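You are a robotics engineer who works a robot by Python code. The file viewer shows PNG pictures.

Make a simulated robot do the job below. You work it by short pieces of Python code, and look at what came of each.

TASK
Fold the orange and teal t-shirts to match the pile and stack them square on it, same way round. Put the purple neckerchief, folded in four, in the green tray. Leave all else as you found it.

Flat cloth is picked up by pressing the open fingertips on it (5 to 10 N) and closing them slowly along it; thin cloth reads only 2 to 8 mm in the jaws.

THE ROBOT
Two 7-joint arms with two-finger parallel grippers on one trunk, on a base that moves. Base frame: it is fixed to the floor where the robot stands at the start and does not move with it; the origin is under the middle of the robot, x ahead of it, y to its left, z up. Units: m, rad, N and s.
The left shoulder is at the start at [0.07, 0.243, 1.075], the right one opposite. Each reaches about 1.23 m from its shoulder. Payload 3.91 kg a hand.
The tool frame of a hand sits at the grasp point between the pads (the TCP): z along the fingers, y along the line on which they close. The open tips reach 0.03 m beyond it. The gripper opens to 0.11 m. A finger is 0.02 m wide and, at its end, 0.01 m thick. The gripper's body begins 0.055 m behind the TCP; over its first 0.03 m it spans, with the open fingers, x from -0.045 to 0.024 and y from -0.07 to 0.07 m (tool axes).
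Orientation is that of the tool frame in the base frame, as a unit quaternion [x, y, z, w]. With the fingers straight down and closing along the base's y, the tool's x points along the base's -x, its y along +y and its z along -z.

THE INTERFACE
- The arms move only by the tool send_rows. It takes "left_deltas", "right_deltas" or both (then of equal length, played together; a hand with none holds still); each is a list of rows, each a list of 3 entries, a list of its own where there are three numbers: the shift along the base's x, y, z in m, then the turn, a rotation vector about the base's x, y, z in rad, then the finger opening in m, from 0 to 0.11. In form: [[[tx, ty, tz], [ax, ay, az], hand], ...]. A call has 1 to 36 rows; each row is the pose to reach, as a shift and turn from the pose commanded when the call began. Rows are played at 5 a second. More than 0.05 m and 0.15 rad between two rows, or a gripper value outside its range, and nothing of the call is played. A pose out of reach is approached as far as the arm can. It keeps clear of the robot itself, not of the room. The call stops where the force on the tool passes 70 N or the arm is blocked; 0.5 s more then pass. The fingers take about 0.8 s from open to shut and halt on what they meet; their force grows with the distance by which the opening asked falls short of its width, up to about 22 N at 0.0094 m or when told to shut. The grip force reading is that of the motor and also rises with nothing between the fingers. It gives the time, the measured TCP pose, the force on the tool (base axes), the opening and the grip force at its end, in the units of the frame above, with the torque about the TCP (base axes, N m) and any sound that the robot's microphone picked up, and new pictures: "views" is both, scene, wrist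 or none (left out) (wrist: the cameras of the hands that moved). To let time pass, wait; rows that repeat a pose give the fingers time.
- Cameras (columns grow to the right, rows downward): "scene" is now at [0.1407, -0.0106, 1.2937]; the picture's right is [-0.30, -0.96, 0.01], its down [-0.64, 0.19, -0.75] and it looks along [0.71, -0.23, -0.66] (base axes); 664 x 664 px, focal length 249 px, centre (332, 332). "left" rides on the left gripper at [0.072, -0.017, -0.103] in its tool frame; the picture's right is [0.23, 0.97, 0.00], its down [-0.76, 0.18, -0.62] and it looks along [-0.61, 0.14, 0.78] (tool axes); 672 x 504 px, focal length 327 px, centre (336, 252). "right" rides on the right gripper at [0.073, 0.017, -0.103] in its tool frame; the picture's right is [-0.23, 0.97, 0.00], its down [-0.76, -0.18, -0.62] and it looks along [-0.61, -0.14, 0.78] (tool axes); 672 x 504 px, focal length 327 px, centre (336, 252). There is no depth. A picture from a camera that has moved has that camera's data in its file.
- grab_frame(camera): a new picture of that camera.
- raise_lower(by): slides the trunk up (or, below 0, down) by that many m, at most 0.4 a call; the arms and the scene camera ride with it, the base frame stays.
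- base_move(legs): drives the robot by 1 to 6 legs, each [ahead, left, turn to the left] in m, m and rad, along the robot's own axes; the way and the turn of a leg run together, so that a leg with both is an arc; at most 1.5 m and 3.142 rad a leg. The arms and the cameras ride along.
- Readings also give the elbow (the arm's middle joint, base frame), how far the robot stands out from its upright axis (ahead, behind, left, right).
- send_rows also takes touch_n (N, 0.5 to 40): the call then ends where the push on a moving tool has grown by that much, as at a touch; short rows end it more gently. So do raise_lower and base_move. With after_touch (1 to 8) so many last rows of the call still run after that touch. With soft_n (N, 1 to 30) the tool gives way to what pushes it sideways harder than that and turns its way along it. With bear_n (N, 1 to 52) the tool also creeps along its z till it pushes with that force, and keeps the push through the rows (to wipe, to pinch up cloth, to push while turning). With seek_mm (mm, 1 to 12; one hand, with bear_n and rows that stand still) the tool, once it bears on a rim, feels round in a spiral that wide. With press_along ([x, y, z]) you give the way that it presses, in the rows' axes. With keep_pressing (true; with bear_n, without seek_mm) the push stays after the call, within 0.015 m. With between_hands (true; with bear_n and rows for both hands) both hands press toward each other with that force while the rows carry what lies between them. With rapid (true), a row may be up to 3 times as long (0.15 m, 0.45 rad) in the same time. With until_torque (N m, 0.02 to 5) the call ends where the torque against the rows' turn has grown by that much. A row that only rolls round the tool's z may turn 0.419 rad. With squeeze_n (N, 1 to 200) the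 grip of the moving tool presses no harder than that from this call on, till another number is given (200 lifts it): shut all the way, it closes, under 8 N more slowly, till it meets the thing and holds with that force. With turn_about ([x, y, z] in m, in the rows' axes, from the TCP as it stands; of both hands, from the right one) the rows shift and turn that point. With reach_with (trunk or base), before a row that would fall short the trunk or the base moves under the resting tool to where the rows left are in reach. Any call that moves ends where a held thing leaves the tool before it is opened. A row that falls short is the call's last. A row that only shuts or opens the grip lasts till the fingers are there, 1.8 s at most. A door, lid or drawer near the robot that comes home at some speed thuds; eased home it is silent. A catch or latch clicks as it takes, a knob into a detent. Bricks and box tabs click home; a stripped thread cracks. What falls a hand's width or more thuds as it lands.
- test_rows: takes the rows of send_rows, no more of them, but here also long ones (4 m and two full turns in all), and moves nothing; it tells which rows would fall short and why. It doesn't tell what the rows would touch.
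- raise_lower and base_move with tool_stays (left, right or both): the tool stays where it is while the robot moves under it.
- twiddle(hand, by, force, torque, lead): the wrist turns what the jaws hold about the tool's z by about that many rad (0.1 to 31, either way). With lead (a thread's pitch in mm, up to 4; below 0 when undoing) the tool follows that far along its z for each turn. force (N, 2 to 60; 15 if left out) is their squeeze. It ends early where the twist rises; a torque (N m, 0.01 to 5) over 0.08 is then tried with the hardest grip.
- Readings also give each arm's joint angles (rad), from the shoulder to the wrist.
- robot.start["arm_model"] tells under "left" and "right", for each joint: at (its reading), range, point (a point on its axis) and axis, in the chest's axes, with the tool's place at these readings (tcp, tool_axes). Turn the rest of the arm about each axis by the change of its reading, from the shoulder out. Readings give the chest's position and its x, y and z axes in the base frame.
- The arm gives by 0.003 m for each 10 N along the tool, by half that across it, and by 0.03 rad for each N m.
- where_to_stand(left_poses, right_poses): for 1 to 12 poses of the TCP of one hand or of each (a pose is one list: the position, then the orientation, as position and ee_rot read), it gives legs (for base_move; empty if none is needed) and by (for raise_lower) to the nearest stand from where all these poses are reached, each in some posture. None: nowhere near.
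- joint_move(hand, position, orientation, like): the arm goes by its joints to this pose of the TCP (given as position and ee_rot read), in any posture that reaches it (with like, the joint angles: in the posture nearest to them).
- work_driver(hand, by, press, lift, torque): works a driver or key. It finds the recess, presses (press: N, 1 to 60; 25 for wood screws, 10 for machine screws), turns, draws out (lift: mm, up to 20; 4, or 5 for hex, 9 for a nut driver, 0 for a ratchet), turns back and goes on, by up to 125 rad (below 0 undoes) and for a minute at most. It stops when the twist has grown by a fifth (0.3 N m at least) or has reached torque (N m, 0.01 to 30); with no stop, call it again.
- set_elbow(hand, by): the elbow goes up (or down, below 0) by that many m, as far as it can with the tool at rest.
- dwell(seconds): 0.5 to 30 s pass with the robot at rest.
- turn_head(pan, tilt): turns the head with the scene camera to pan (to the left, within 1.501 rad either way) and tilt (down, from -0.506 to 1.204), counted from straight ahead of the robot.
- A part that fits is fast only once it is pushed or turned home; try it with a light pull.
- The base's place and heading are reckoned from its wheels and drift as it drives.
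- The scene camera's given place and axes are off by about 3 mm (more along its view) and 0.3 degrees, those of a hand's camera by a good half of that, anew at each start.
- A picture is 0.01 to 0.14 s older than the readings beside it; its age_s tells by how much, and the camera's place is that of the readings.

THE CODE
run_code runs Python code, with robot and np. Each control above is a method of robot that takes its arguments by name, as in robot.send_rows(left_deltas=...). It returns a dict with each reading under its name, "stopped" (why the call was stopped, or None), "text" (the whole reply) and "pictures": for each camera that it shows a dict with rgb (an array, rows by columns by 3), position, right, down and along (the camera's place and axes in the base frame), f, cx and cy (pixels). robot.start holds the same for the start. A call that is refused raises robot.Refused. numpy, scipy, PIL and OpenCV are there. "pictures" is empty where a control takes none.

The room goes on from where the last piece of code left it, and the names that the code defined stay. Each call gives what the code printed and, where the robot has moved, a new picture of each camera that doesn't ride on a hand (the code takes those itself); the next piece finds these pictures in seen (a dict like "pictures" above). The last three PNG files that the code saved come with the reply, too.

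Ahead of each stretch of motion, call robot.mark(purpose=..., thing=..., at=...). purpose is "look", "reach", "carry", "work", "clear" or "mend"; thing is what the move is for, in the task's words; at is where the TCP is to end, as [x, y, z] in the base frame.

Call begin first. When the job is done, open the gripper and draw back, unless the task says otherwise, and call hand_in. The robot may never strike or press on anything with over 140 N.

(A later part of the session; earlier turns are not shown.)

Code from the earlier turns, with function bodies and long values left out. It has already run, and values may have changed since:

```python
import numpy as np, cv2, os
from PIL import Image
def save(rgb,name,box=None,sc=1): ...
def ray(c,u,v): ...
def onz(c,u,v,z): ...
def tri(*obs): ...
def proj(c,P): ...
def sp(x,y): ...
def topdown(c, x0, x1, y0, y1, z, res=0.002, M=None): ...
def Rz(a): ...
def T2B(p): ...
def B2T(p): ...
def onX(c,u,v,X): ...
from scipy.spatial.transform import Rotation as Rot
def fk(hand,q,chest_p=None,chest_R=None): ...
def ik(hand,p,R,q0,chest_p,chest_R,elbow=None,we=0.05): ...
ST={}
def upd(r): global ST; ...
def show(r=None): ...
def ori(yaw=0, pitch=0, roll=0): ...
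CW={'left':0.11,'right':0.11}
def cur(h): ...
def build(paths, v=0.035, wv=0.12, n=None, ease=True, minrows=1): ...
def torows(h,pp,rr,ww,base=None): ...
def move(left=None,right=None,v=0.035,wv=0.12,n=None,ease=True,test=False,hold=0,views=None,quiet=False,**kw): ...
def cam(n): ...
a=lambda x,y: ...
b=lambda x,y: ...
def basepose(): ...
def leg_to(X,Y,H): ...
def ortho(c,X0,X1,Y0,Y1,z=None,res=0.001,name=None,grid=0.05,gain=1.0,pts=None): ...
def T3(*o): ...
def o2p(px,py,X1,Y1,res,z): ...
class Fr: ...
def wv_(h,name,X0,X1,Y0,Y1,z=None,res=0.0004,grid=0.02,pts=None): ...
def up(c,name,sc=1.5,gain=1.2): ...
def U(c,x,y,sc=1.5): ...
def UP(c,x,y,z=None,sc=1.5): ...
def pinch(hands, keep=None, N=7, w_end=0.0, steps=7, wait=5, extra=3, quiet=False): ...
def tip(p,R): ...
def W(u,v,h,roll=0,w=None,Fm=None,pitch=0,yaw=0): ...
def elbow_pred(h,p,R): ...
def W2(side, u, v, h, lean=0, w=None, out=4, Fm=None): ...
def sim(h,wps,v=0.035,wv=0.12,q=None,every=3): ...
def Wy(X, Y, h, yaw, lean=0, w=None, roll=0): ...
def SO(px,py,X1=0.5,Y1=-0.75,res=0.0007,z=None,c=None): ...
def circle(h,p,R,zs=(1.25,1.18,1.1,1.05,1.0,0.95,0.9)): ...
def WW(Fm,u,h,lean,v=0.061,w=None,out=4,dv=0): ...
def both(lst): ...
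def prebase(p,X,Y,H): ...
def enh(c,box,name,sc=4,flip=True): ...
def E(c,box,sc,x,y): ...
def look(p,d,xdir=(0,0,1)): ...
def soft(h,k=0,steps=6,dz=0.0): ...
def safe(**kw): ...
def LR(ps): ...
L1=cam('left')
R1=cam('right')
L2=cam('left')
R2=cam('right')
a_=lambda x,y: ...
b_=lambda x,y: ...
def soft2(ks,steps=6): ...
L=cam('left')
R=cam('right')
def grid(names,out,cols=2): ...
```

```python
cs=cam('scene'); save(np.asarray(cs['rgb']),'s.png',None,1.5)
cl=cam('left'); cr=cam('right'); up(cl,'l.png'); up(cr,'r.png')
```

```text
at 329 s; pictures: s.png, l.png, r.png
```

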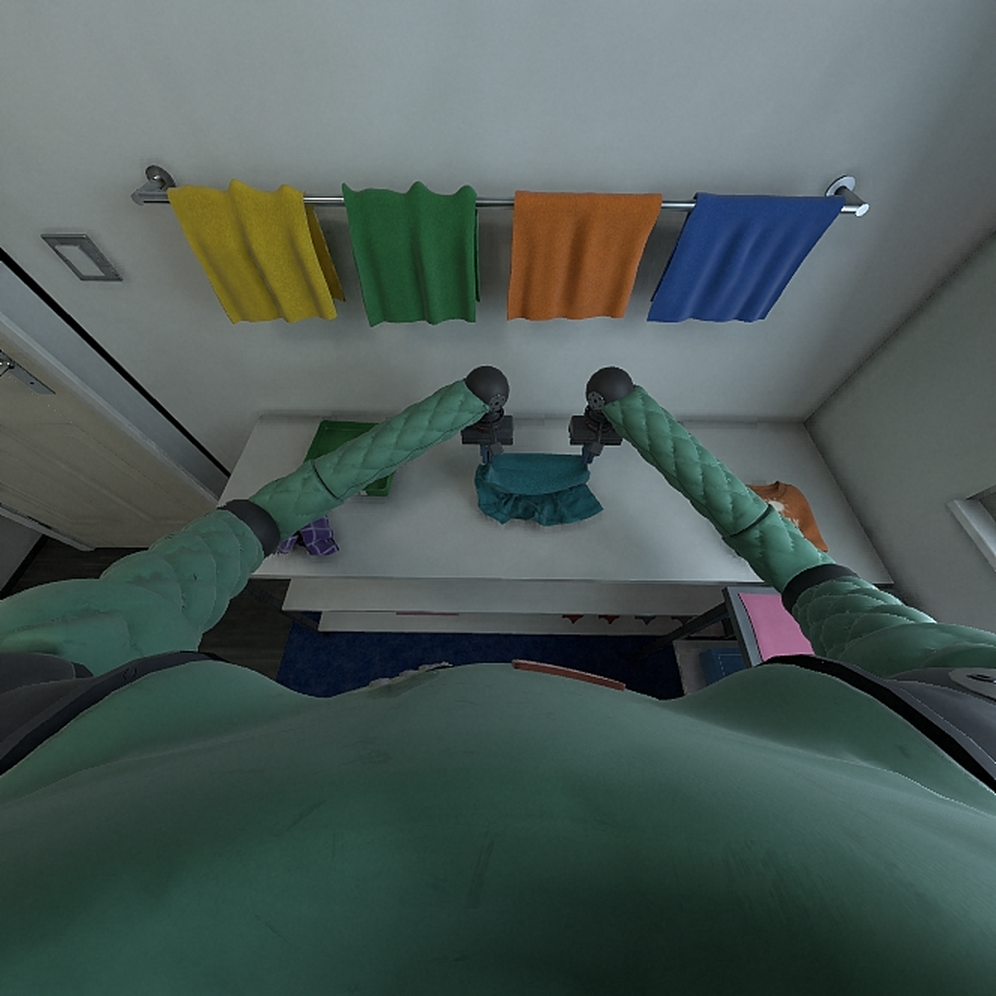

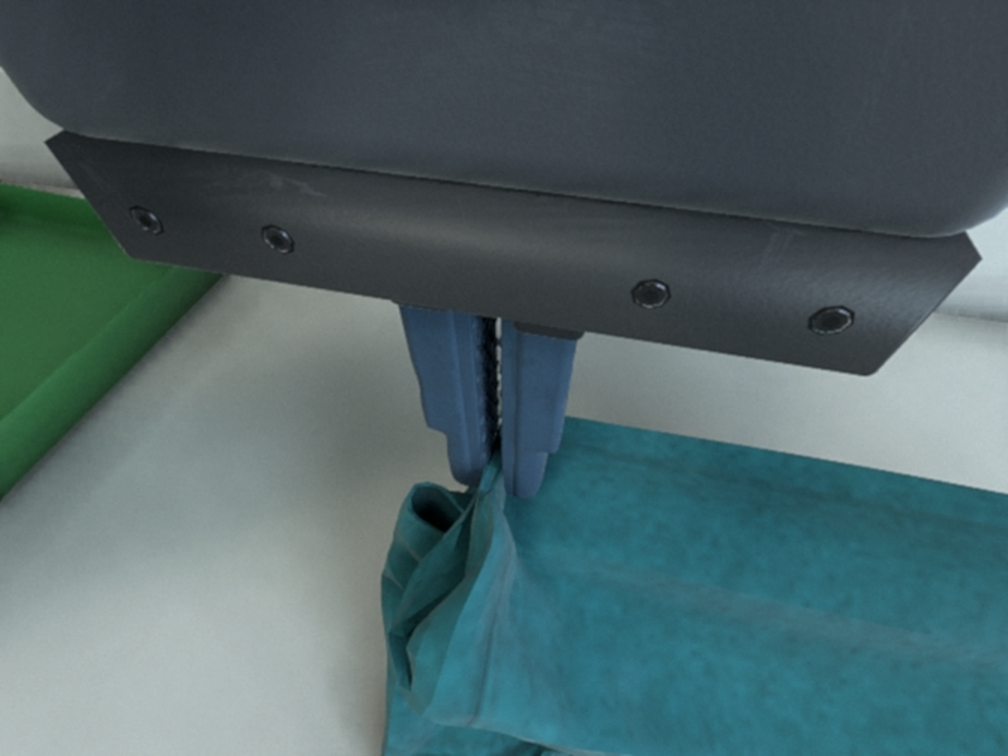

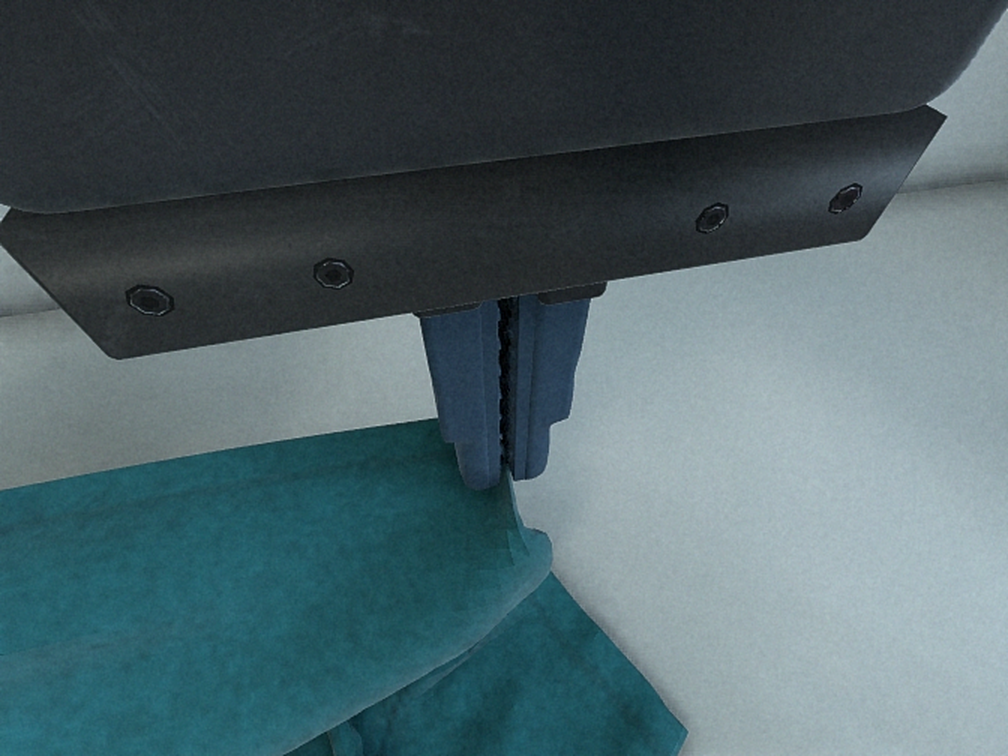

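```python
def HH(X,h,lean,Yc,s=0.1175,w=None,roll=0): return Wy(X,Yc+s,h,0,lean,w,-roll),Wy(X,Yc-s,h,0,lean,w,roll)
lst=[HH(0.21,0.24,0,-0.79),HH(0.13,0.37,5,-0.77),HH(0.06,0.40,12,-0.75),HH(-0.01,0.37,18,-0.75),HH(-0.02,0.25,14,-0.77),HH(0.06,0.12,0,-0.79),HH(0.25,0.06,-15,-0.80),HH(0.43,0.03,-28,-0.80)]
move(**both(lst),test=True,v=0.05,wv=0.2,n=30)
for h in('left','right'): sim(h,both(lst)[h])
```

```text
31 every row is in reach
0 [ 0.26 -0.68  0.91] q [ 0.69  0.44 -1.    1.82  0.83 -1.8   1.05] e 0.0 elb [-0.01 -0.27  1.01]
3 [ 0.23 -0.68  0.97] q [ 0.72  0.45 -0.96  1.93  0.89 -1.91  1.11] e 0.0 elb [-0.   -0.26  1.02]
6 [ 0.2  -0.67  1.05] q [ 0.78  0.47 -0.94  2.05  1.01 -2.01  1.22] e 0.0 elb [ 0.02 -0.25  1.05]
9 [ 0.16 -0.66  1.13] q [ 0.97  0.55 -1.01  2.16  1.3  -2.01  1.42] e 0.0 elb [ 0.06 -0.21  1.13]
12 [ 0.08 -0.63  1.19] q [ 1.05  0.62 -1.01  2.31  1.6  -2.01  1.61] e 0.0 elb [ 0.06 -0.18  1.17]
15 [-0.   -0.63  1.15] q [ 0.94  0.63 -1.06  2.42  1.63 -1.96  1.73] e 0.0 elb [ 0.03 -0.17  1.13]
18 [-0.01 -0.65  1.03] q [ 0.82  0.64 -1.22  2.39  1.29 -1.87  1.63] e 0.0 elb [-0.01 -0.17  1.08]
21 [ 0.04 -0.67  0.93] q [ 0.78  0.63 -1.34  2.25  0.96 -1.73  1.49] e 0.0 elb [-0.02 -0.18  1.06]
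24 [ 0.12 -0.68  0.88] q [ 0.8   0.6  -1.38  2.09  0.8  -1.61  1.4 ] e 0.0 elb [-0.01 -0.19  1.06]
27 [ 0.22 -0.68  0.85] q [ 0.84  0.56 -1.38  1.91  0.7  -1.49  1.3 ] e 0.0 elb [ 0.01 -0.21  1.07]
30 [ 0.31 -0.68  0.84] q [ 0.87  0.51 -1.38  1.75  0.63 -1.37  1.24] e 0.0 elb [ 0.03 -0.23  1.07]
33 [ 0.38 -0.68  0.82] q [ 0.9   0.47 -1.38  1.59  0.57 -1.27  1.19] e 0.0 elb [ 0.05 -0.26  1.08]
35 [ 0.42 -0.68  0.82] q [ 0.91  0.43 -1.38  1.5   0.54 -1.2   1.17] e 0.0 elb [ 0.06 -0.27  1.08]
0 [ 0.26 -0.91  0.91] q [ 0.5   0.6  -0.69  1.9   0.78 -1.86  0.78] e 0.0 elb [-0.1  -1.24  0.98]
3 [ 0.24 -0.91  0.97] q [ 0.52  0.61 -0.65  2.01  0.84 -1.97  0.84] e 0.0 elb [-0.1  -1.24  0.99]
6 [ 0.2  -0.91  1.05] q [ 0.65  0.7  -0.74  2.12  1.04 -2.01  1.02] e 0.0 elb [-0.07 -1.28  1.04]
9 [ 0.16 -0.89  1.13] q [ 0.88  0.79 -0.87  2.23  1.34 -2.01  1.24] e 0.0 elb [-0.02 -1.31  1.13]
12 [ 0.08 -0.87  1.19] q [ 1.02  0.79 -0.96  2.35  1.63 -2.01  1.49] e 0.0 elb [ 0.01 -1.32  1.18]
15 [-0.   -0.87  1.15] q [ 0.92  0.83 -1.    2.47  1.67 -1.96  1.6 ] e 0.0 elb [-0.03 -1.33  1.15]
18 [-0.01 -0.89  1.03] q [ 0.75  0.93 -1.11  2.47  1.33 -1.83  1.43] e 0.0 elb [-0.1  -1.36  1.12]
21 [ 0.04 -0.9   0.93] q [ 0.67  0.95 -1.2   2.34  0.99 -1.65  1.28] e 0.0 elb [-0.13 -1.37  1.11]
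24 [ 0.12 -0.91  0.88] q [ 0.67  0.92 -1.21  2.18  0.83 -1.52  1.18] e 0.0 elb [-0.12 -1.36  1.1 ]
27 [ 0.22 -0.92  0.85] q [ 0.71  0.86 -1.21  2.    0.74 -1.4   1.09] e 0.0 elb [-0.09 -1.34  1.09]
30 [ 0.31 -0.92  0.84] q [ 0.75  0.79 -1.21  1.84  0.67 -1.29  1.03] e 0.0 elb [-0.06 -1.31  1.08]
33 [ 0.38 -0.92  0.82] q [ 0.78  0.72 -1.2   1.68  0.61 -1.19  0.98] e 0.0 elb [-0.04 -1.28  1.07]
35 [ 0.42 -0.92  0.82] q [ 0.8   0.68 -1.2   1.6   0.58 -1.13  0.96] e 0.0 elb [-0.02 -1.27  1.07]
at 329 s; pictures: scene
```

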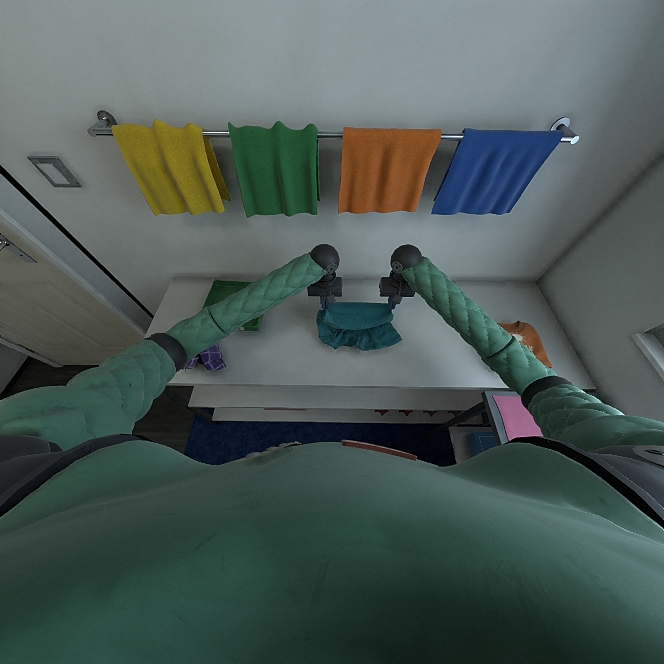

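```python
robot.mark(purpose='carry',thing='teal t-shirt',at=list(T2B(np.array([0.06,-0.75,1.19]))))
lst=[HH(0.21,0.24,-2,-0.79),HH(0.14,0.36,0,-0.77),HH(0.07,0.405,6,-0.755)]
safe(**both(lst),v=0.035)
cs=cam('scene'); save(np.asarray(cs['rgb']),'s.png',(180,200,500,480),3)
cl=cam('left'); cr=cam('right'); up(cl,'l.png'); up(cr,'r.png')
```

```text
left T [ 0.0737 -0.6367  1.1959] z [-0.11 -0.01 -0.99] y [-0.    1.   -0.01] w 0.0042 F [0.2, -0.6, -0.5] g 22.2 elb [ 0.08 -0.14  1.31] q [ 1.4   0.69 -1.36  2.35  1.64 -1.72  1.66]
right T [ 0.0723 -0.8725  1.1956] z [-0.1  -0.   -0.99] y [-0.  1.  0.] w 0.0024 F [-0.5, 0.7, 0.0] g 22.2 elb [-0.01 -1.36  1.29] q [ 1.3   0.93 -1.25  2.42  1.64 -1.77  1.48]
stopped None t 332.2 trunk [-0.82, 0.12] out [0.6, 0.27, 0.64, 0.74]
at 333 s; pictures: scene, s.png, l.png, r.png
```

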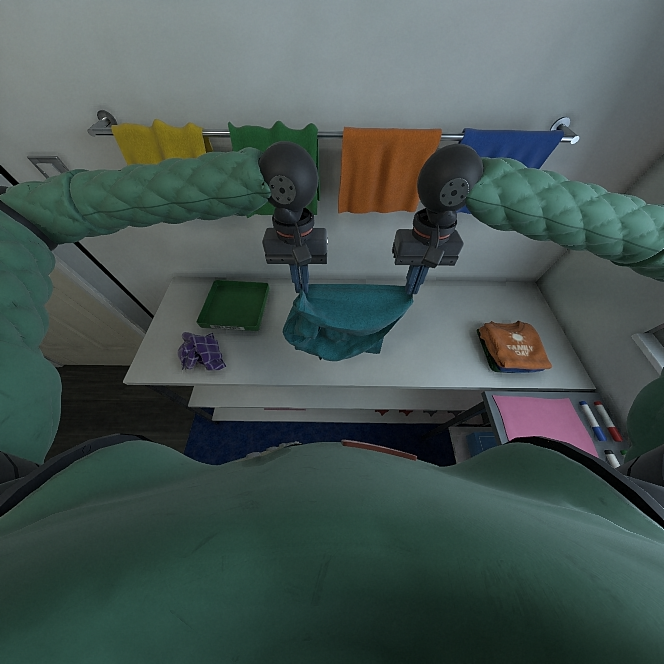

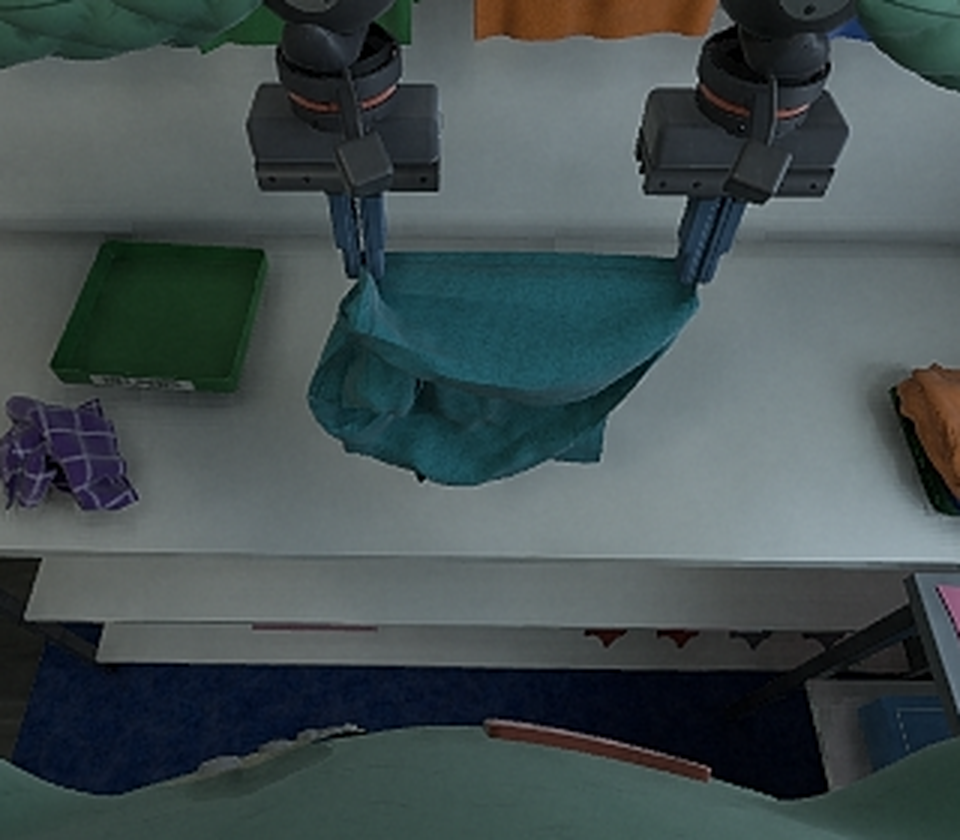

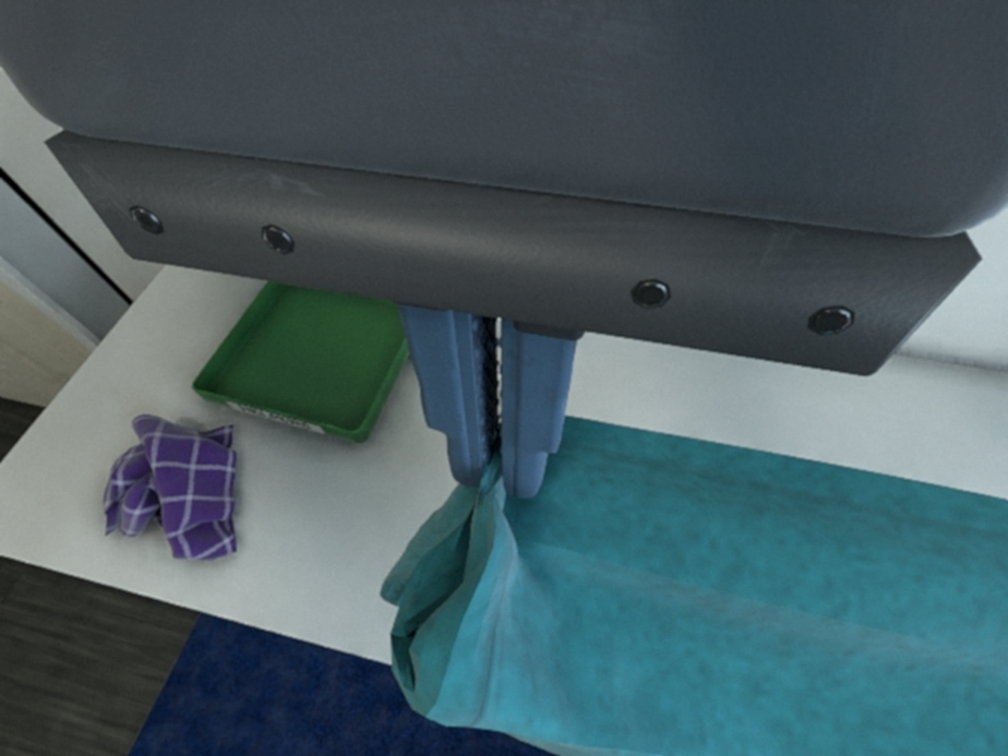

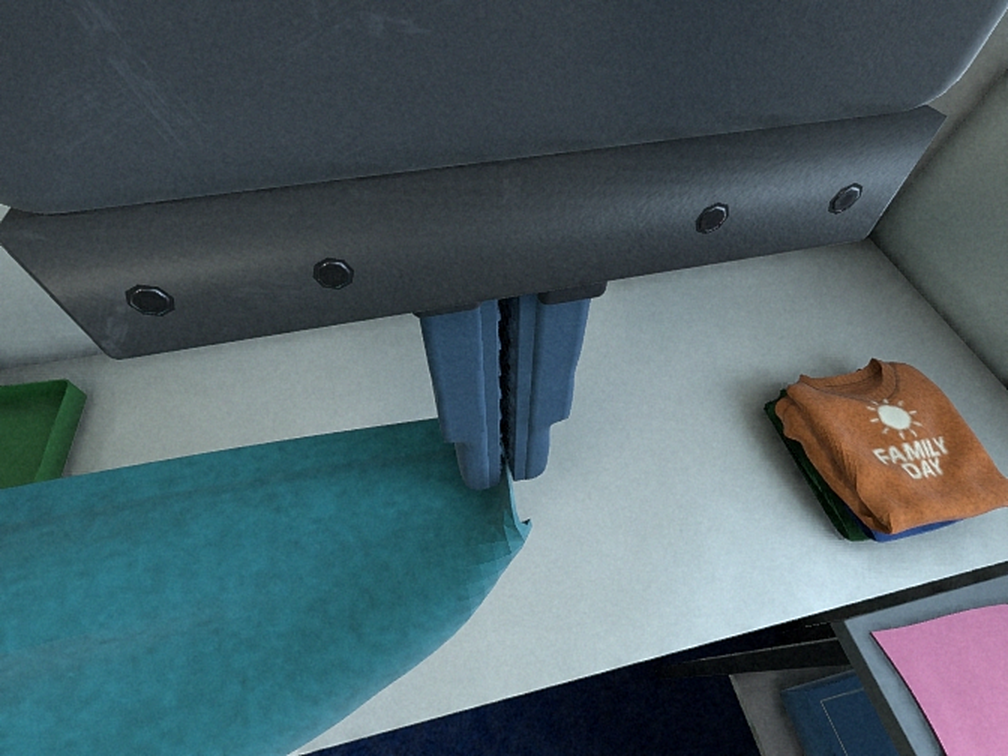

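```python
acc=np.mean([np.asarray(cam('scene')['rgb']).astype(float) for _ in range(6)],0)
cs=dict(cs); cs['rgb']=acc
enh(cs,(270,270,430,375),'e.png',6,flip=False)
for px in [(335,361),(381,353),(283,335),(295,350)]:
    print(px,[B2T(onz(cs,*px,z)).round(3) for z in (0.77,0.85,0.95,1.05)])
print(B2T(cs['position']))
```

```text
(335, 361) [array([ 0.097, -0.712,  0.77 ]), array([ 0.059, -0.71 ,  0.85 ]), array([ 0.011, -0.709,  0.95 ]), array([-0.037, -0.708,  1.05 ])]
(381, 353) [array([ 0.129, -0.879,  0.77 ]), array([ 0.087, -0.861,  0.85 ]), array([ 0.035, -0.839,  0.95 ]), array([-0.017, -0.817,  1.05 ])]
(283, 335) [array([ 0.206, -0.515,  0.77 ]), array([ 0.157, -0.533,  0.85 ]), array([ 0.095, -0.557,  0.95 ]), array([ 0.034, -0.58 ,  1.05 ])]
(295, 350) [array([ 0.141, -0.566,  0.77 ]), array([ 0.099, -0.579,  0.85 ]), array([ 0.045, -0.596,  0.95 ]), array([-0.008, -0.613,  1.05 ])]
[-0.2886 -0.7011  1.5739]
at 334 s; pictures: e.png
```

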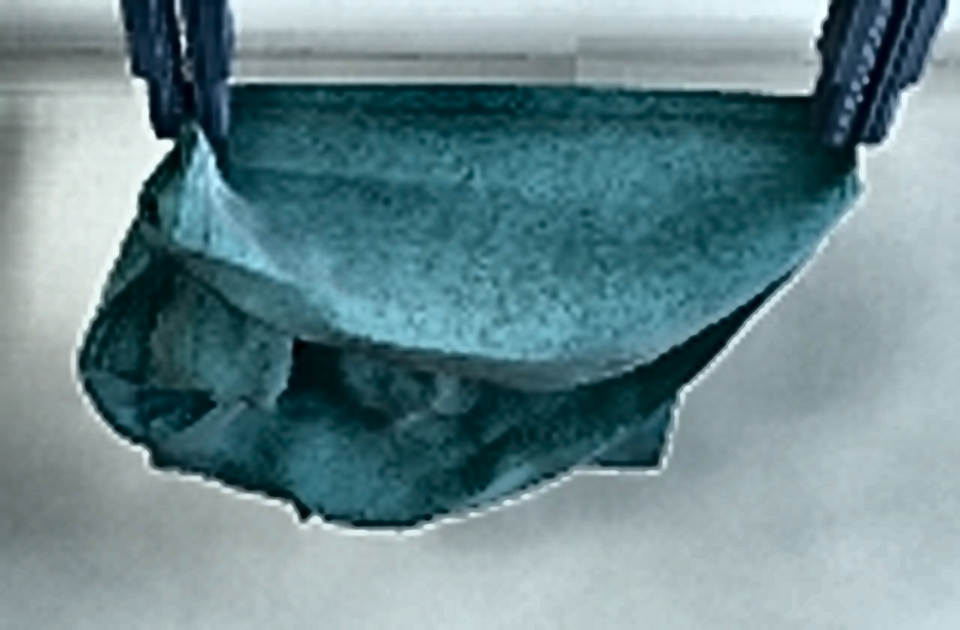

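```python
robot.mark(purpose='carry',thing='teal t-shirt',at=list(T2B(np.array([0.42,-0.80,0.82]))))
lst=[HH(-0.02,0.39,15,-0.745),HH(-0.055,0.30,17,-0.745),HH(-0.055,0.18,10,-0.765),HH(0.0,0.10,-2,-0.79),HH(0.12,0.055,-14,-0.80),HH(0.20,0.045,-20,-0.80)]
safe(**both(lst),v=0.028,wv=0.1)
cs=cam('scene'); save(np.asarray(cs['rgb']),'s.png',(220,240,480,460),4)
cl=cam('left'); cr=cam('right'); up(cl,'l.png'); up(cr,'r.png')
```

```text
NOT RUN: right hand would fall short: row 6, 7, 8, 9, 10, 11, 12 (row 6: joint 4 at its end (1 is at the shoulder); short by 0.022 m and 0.0 rad; another posture of the arm reaches the last pose; with reach_with the robot looks for a place from which the rows are in reach)
Traceback (most recent call last):
  File "code96", line 3, in <module>
    safe(**both(lst),v=0.028,wv=0.1)
    ~~~~^^^^^^^^^^^^^^^^^^^^^^^^^^^^
  File "code82", line 8, in safe
    if 'every row' not in t: print('NOT RUN:',t); raise SystemExit
                                                  ^^^^^^^^^^^^^^^^
SystemExit
at 334 s; pictures: scene
```

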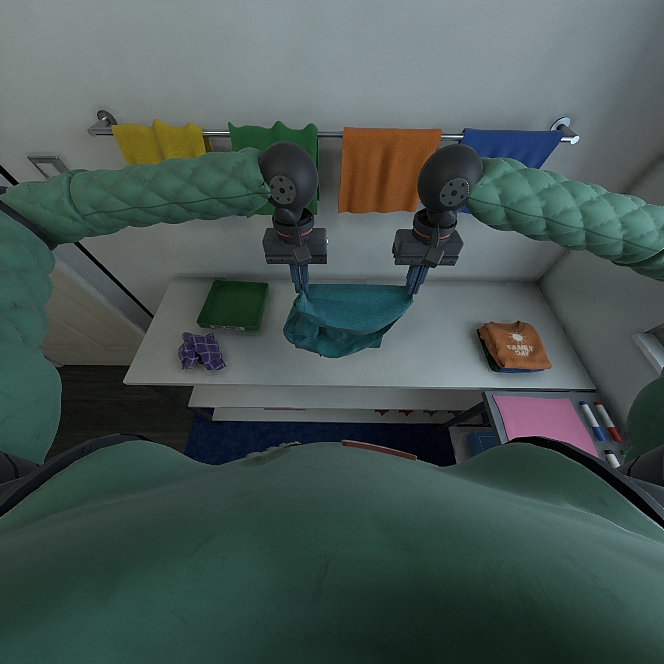

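```python
for Yc,ln,Xb in[(-0.70,20,-0.05),(-0.70,24,-0.055),(-0.70,20,-0.04)]:
    lst=[HH(0.0,0.395,ln-3,Yc-0.01),HH(Xb,0.30,ln,Yc),HH(Xb-0.005,0.18,ln-6,Yc-0.02),HH(0.0,0.10,0,-0.77),HH(0.12,0.055,-14,-0.795),HH(0.20,0.045,-20,-0.80)]
    move(**both(lst),v=0.028,wv=0.1,test=True)
```

```text
26 every row is in reach
26 every row is in reach
25 every row is in reach
at 334 s; pictures: scene
```

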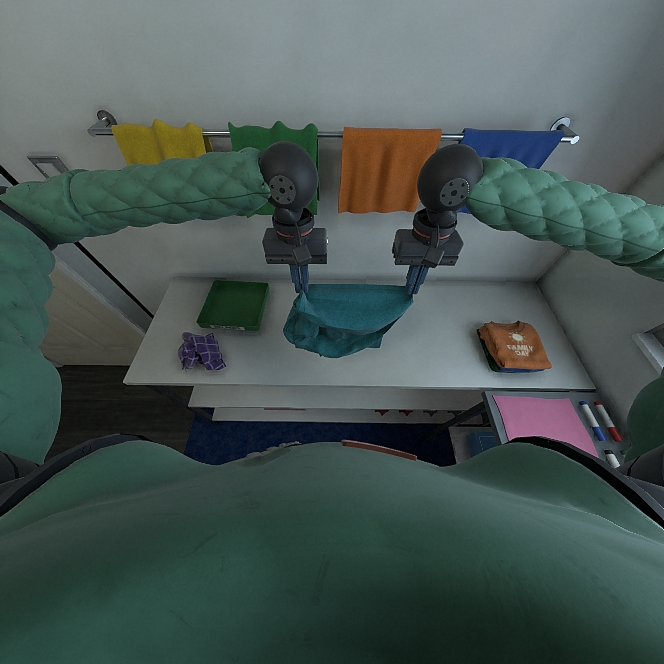

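```python
Yc=-0.70
lst=[HH(0.0,0.395,17,Yc-0.01),HH(-0.05,0.30,20,Yc),HH(-0.055,0.18,14,Yc-0.04),HH(-0.01,0.10,0,-0.775),HH(0.10,0.055,-14,-0.78),HH(0.19,0.045,-20,-0.78)]
safe(**both(lst),v=0.026,wv=0.1)
cs=cam('scene'); save(np.asarray(cs['rgb']),'s.png',(220,240,480,460),4)
cl=cam('left'); cr=cam('right'); up(cl,'l.png'); up(cr,'r.png')
```

```text
left T [ 0.1797 -0.6629  0.8341] z [ 0.34  0.   -0.94] y [-0.  1.  0.] w 0.0042 F [-0.2, -0.8, -0.6] g 22.3 elb [ 0.05 -0.18  1.14] q [ 1.05  0.6  -1.74  2.02  0.61 -1.36  1.59]
right T [ 0.1798 -0.8974  0.8349] z [ 0.34  0.   -0.94] y [-0.  1.  0.] w 0.0024 F [-0.4, 0.7, 0.1] g 21.3 elb [-0.07 -1.35  1.15] q [ 0.91  0.91 -1.58  2.1   0.59 -1.24  1.36]
stopped None t 340.3 trunk [-0.82, 0.12] out [0.62, 0.27, 0.6, 0.73]
at 341 s; pictures: scene, s.png, l.png, r.png
```

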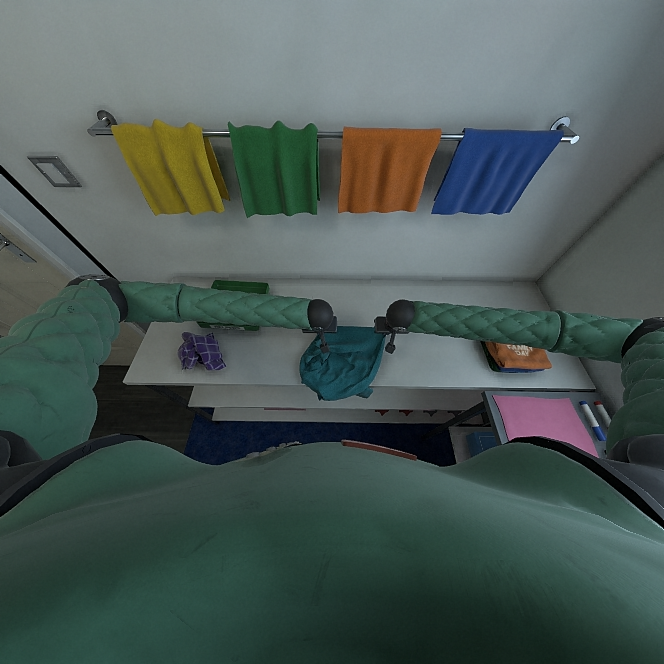

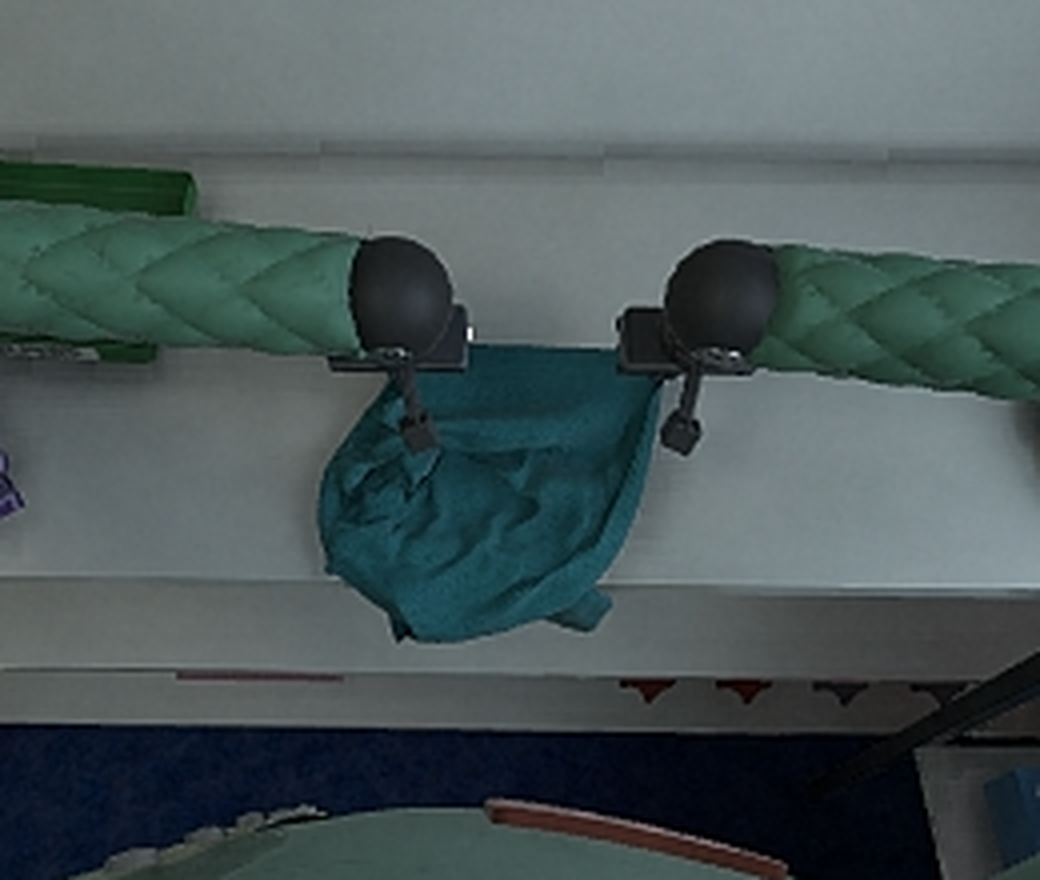

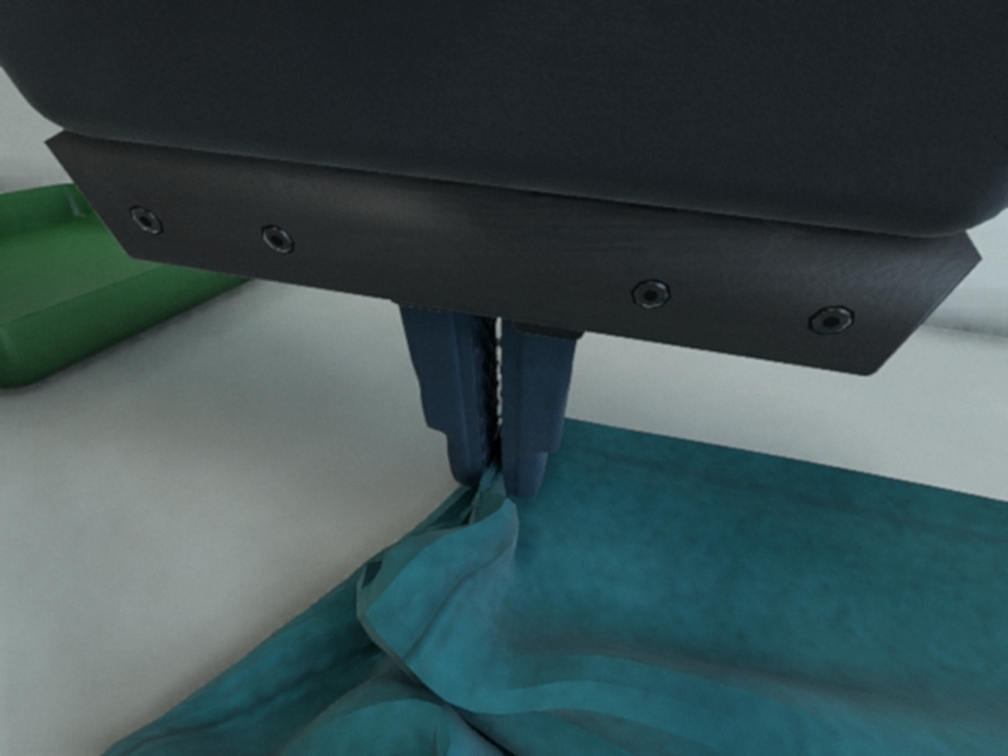

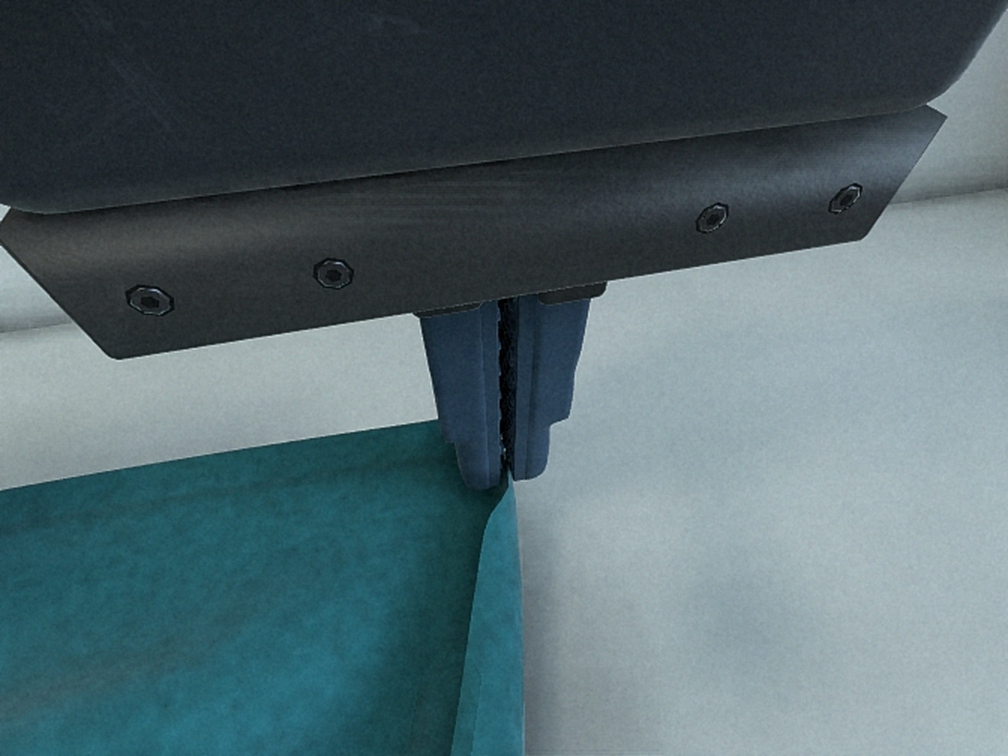

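```python
def avg(n,k=6):
    c=dict(cam(n)); c['rgb']=np.mean([np.asarray(cam(n)['rgb']).astype(float) for _ in range(k)],0); return c
cs=avg('scene',10)
enh(cs,(290,315,400,410),'e.png',9,flip=False)
enh(cl,(0,250,672,504),'l.png',1.6)
enh(cr,(0,250,672,504),'r.png',1.6)
```

```text
at 341 s; pictures: e.png, l.png, r.png
```

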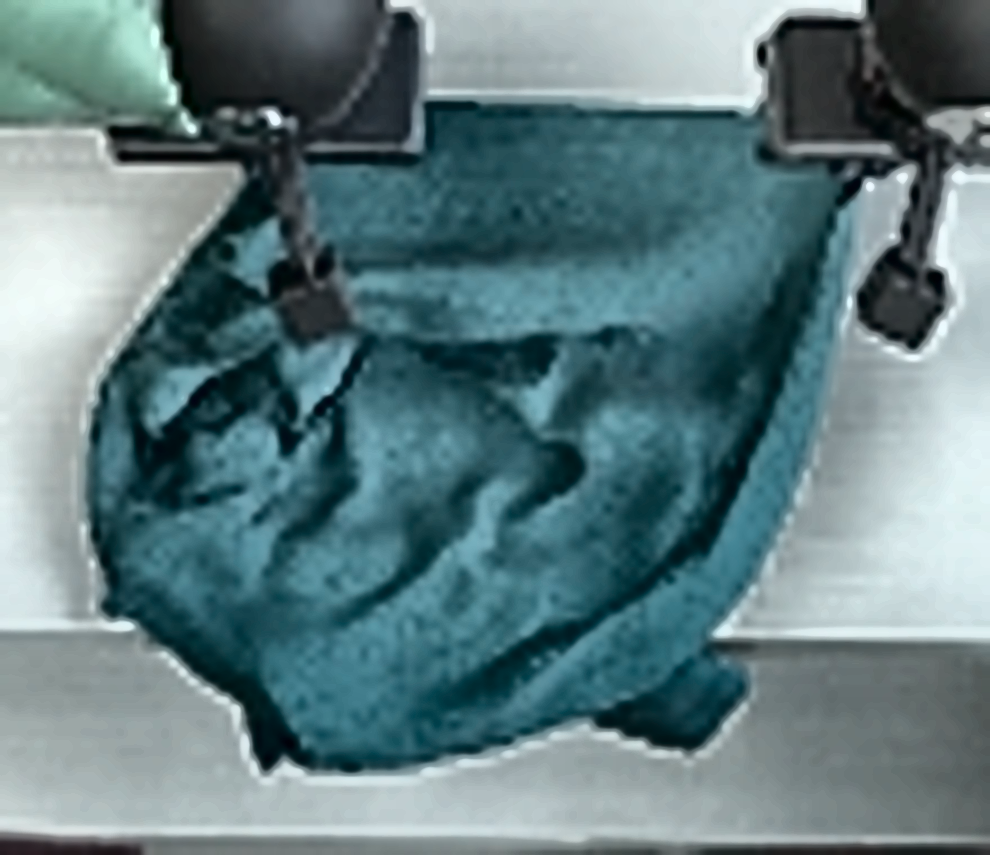

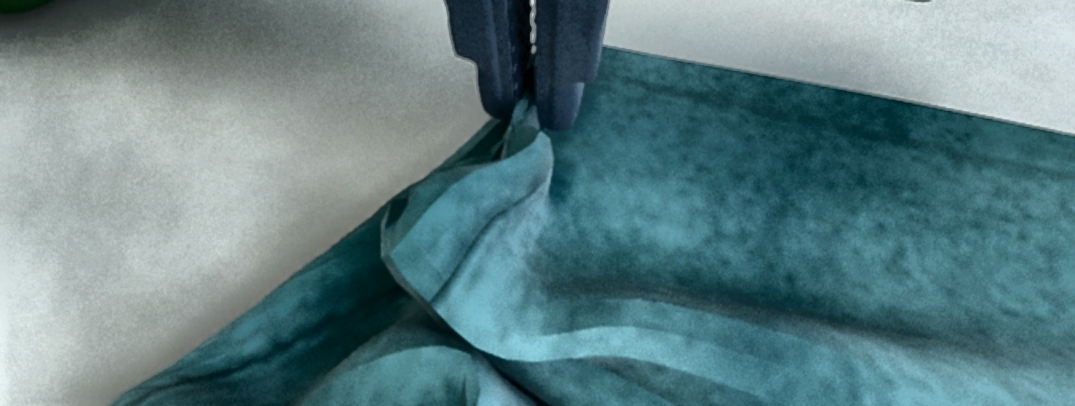

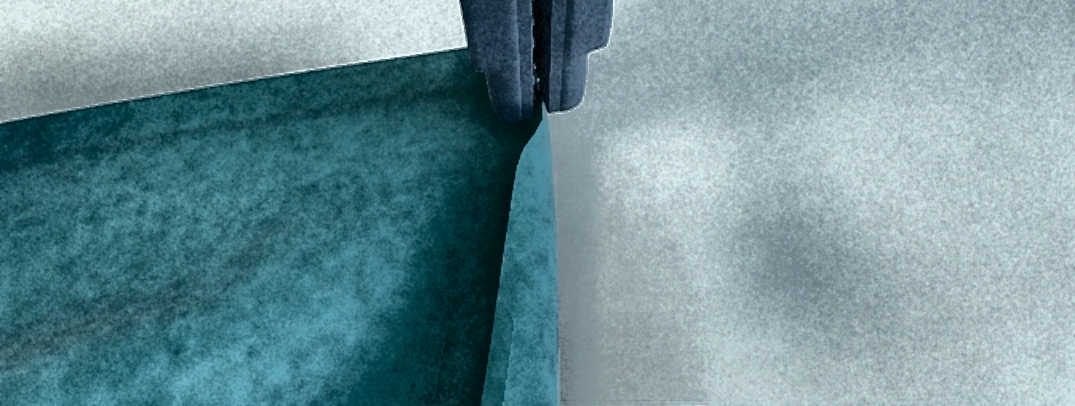

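```python
lst=[HH(0.30,0.035,-24,-0.78),HH(0.415,0.022,-28,-0.78)]
safe(**both(lst),v=0.026,wv=0.1)
cs=avg('scene',8); save(np.asarray(cs['rgb'])*1.3,'s.png',(270,260,430,410),6)
cl=cam('left'); cr=cam('right'); up(cl,'l.png'); up(cr,'r.png')
```

```text
left T [ 0.4004 -0.6631  0.8095] z [ 0.47  0.   -0.88] y [0. 1. 0.] w 0.0042 F [0.0, -0.7, -0.1] g 22.0 elb [ 0.09 -0.24  1.15] q [ 1.11  0.48 -1.69  1.57  0.63 -1.11  1.38]
right T [ 0.4015 -0.8984  0.809 ] z [ 0.47 -0.   -0.88] y [ 0.  1. -0.] w 0.0024 F [-0.7, 0.4, 0.0] g 22.2 elb [ 0.01 -1.27  1.14] q [ 1.    0.72 -1.53  1.64  0.62 -1.03  1.19]
stopped None t 343.5 trunk [-0.82, 0.12] out [0.84, 0.27, 0.54, 0.66]
at 344 s; pictures: scene, s.png, l.png, r.png
```

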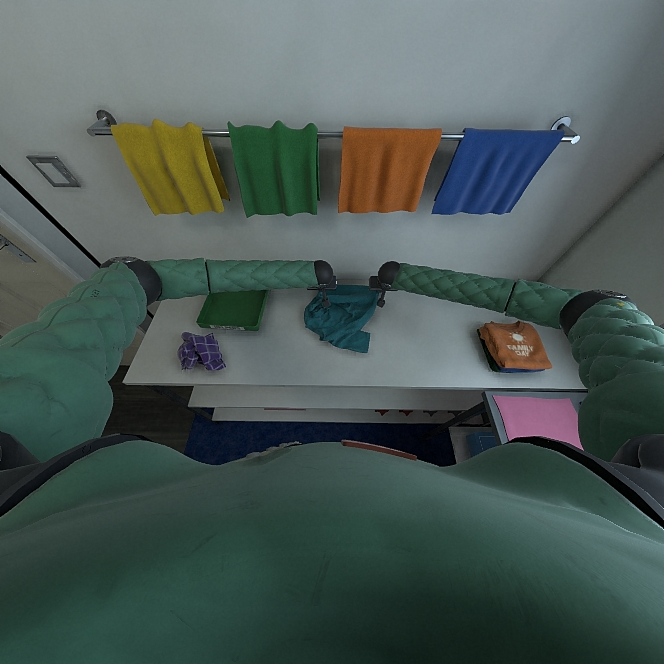

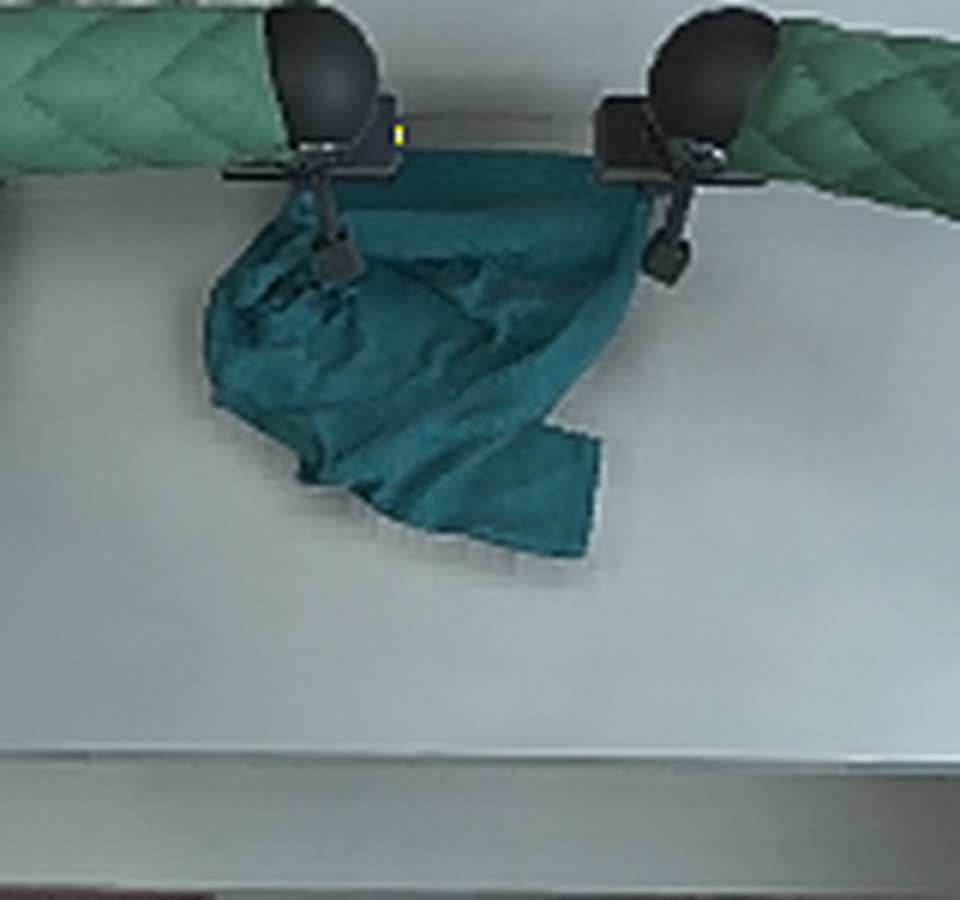

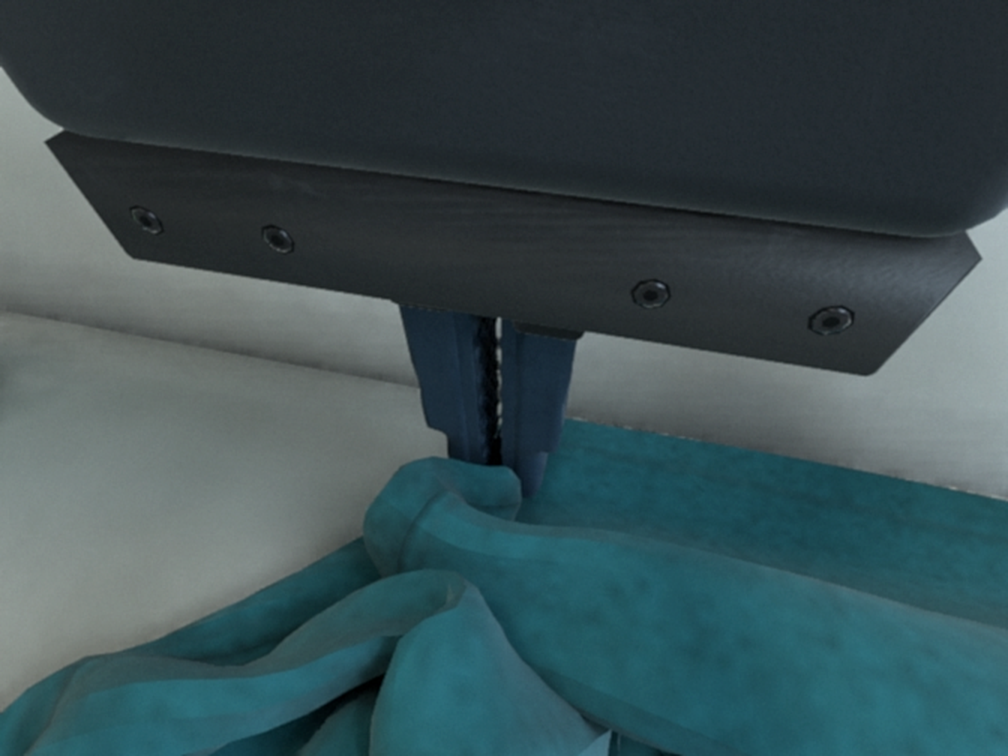

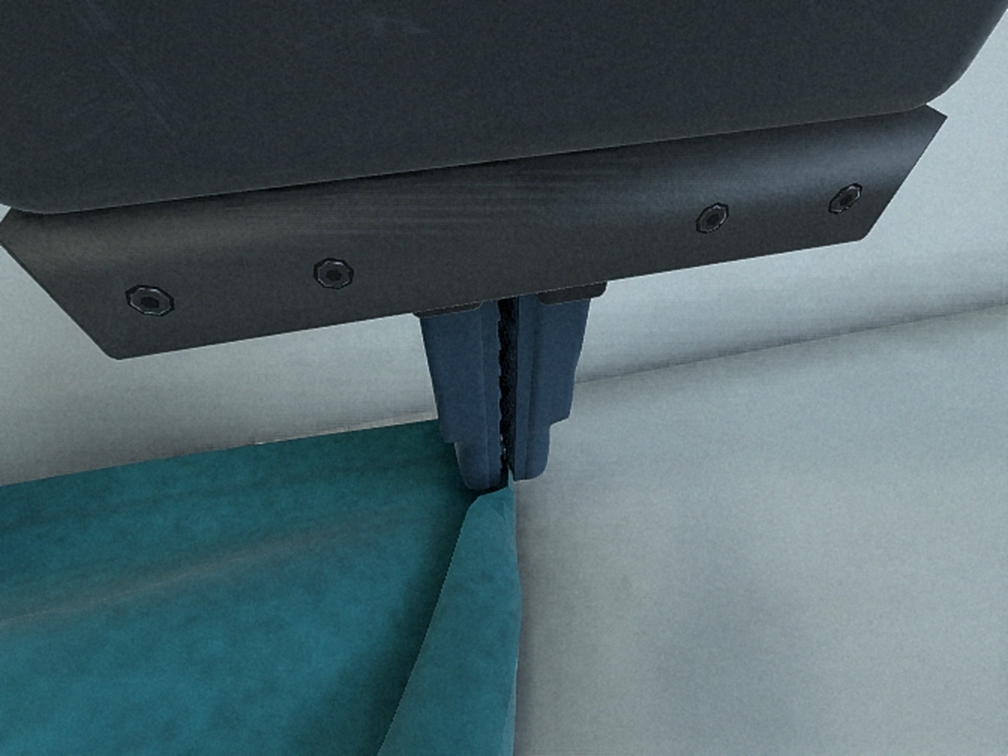

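```python
robot.mark(purpose='mend',thing='teal t-shirt',at=list(T2B(np.array([0.24,-0.62,0.95]))))
move(left=[Wy(0.415,-0.6625,0.022,0,-28,0.03)],n=3,quiet=True)
safe(left=[Wy(0.41,-0.66,0.07,0,-24,0.035),Wy(0.33,-0.64,0.15,0,-8,0.035),Wy(0.27,-0.63,0.17,0,8,0.035)],v=0.03)
cs=avg('scene',8); save(np.asarray(cs['rgb'])*1.3,'s.png',(270,260,430,410),6)
cl=cam('left'); up(cl,'l.png',gain=1.4)
```

```text
left T [ 0.2741 -0.6299  0.9605] z [-0.14  0.   -0.99] y [-0.  1.  0.] w 0.0352 F [0.0, -0.1, -0.1] g 0.1 elb [ 0.09 -0.18  1.22] q [ 1.23  0.61 -1.57  1.82  1.37 -1.5   1.21]
right T [ 0.4017 -0.898   0.8088] z [ 0.47 -0.   -0.88] y [ 0.  1. -0.] w 0.0024 F [-0.2, 0.3, 0.0] g 21.8 elb [ 0.01 -1.27  1.14] q [ 1.    0.72 -1.53  1.64  0.62 -1.03  1.19]
stopped None t 347.2 trunk [-0.82, 0.12] out [0.84, 0.27, 0.6, 0.66]
at 347 s; pictures: scene, s.png, l.png
```

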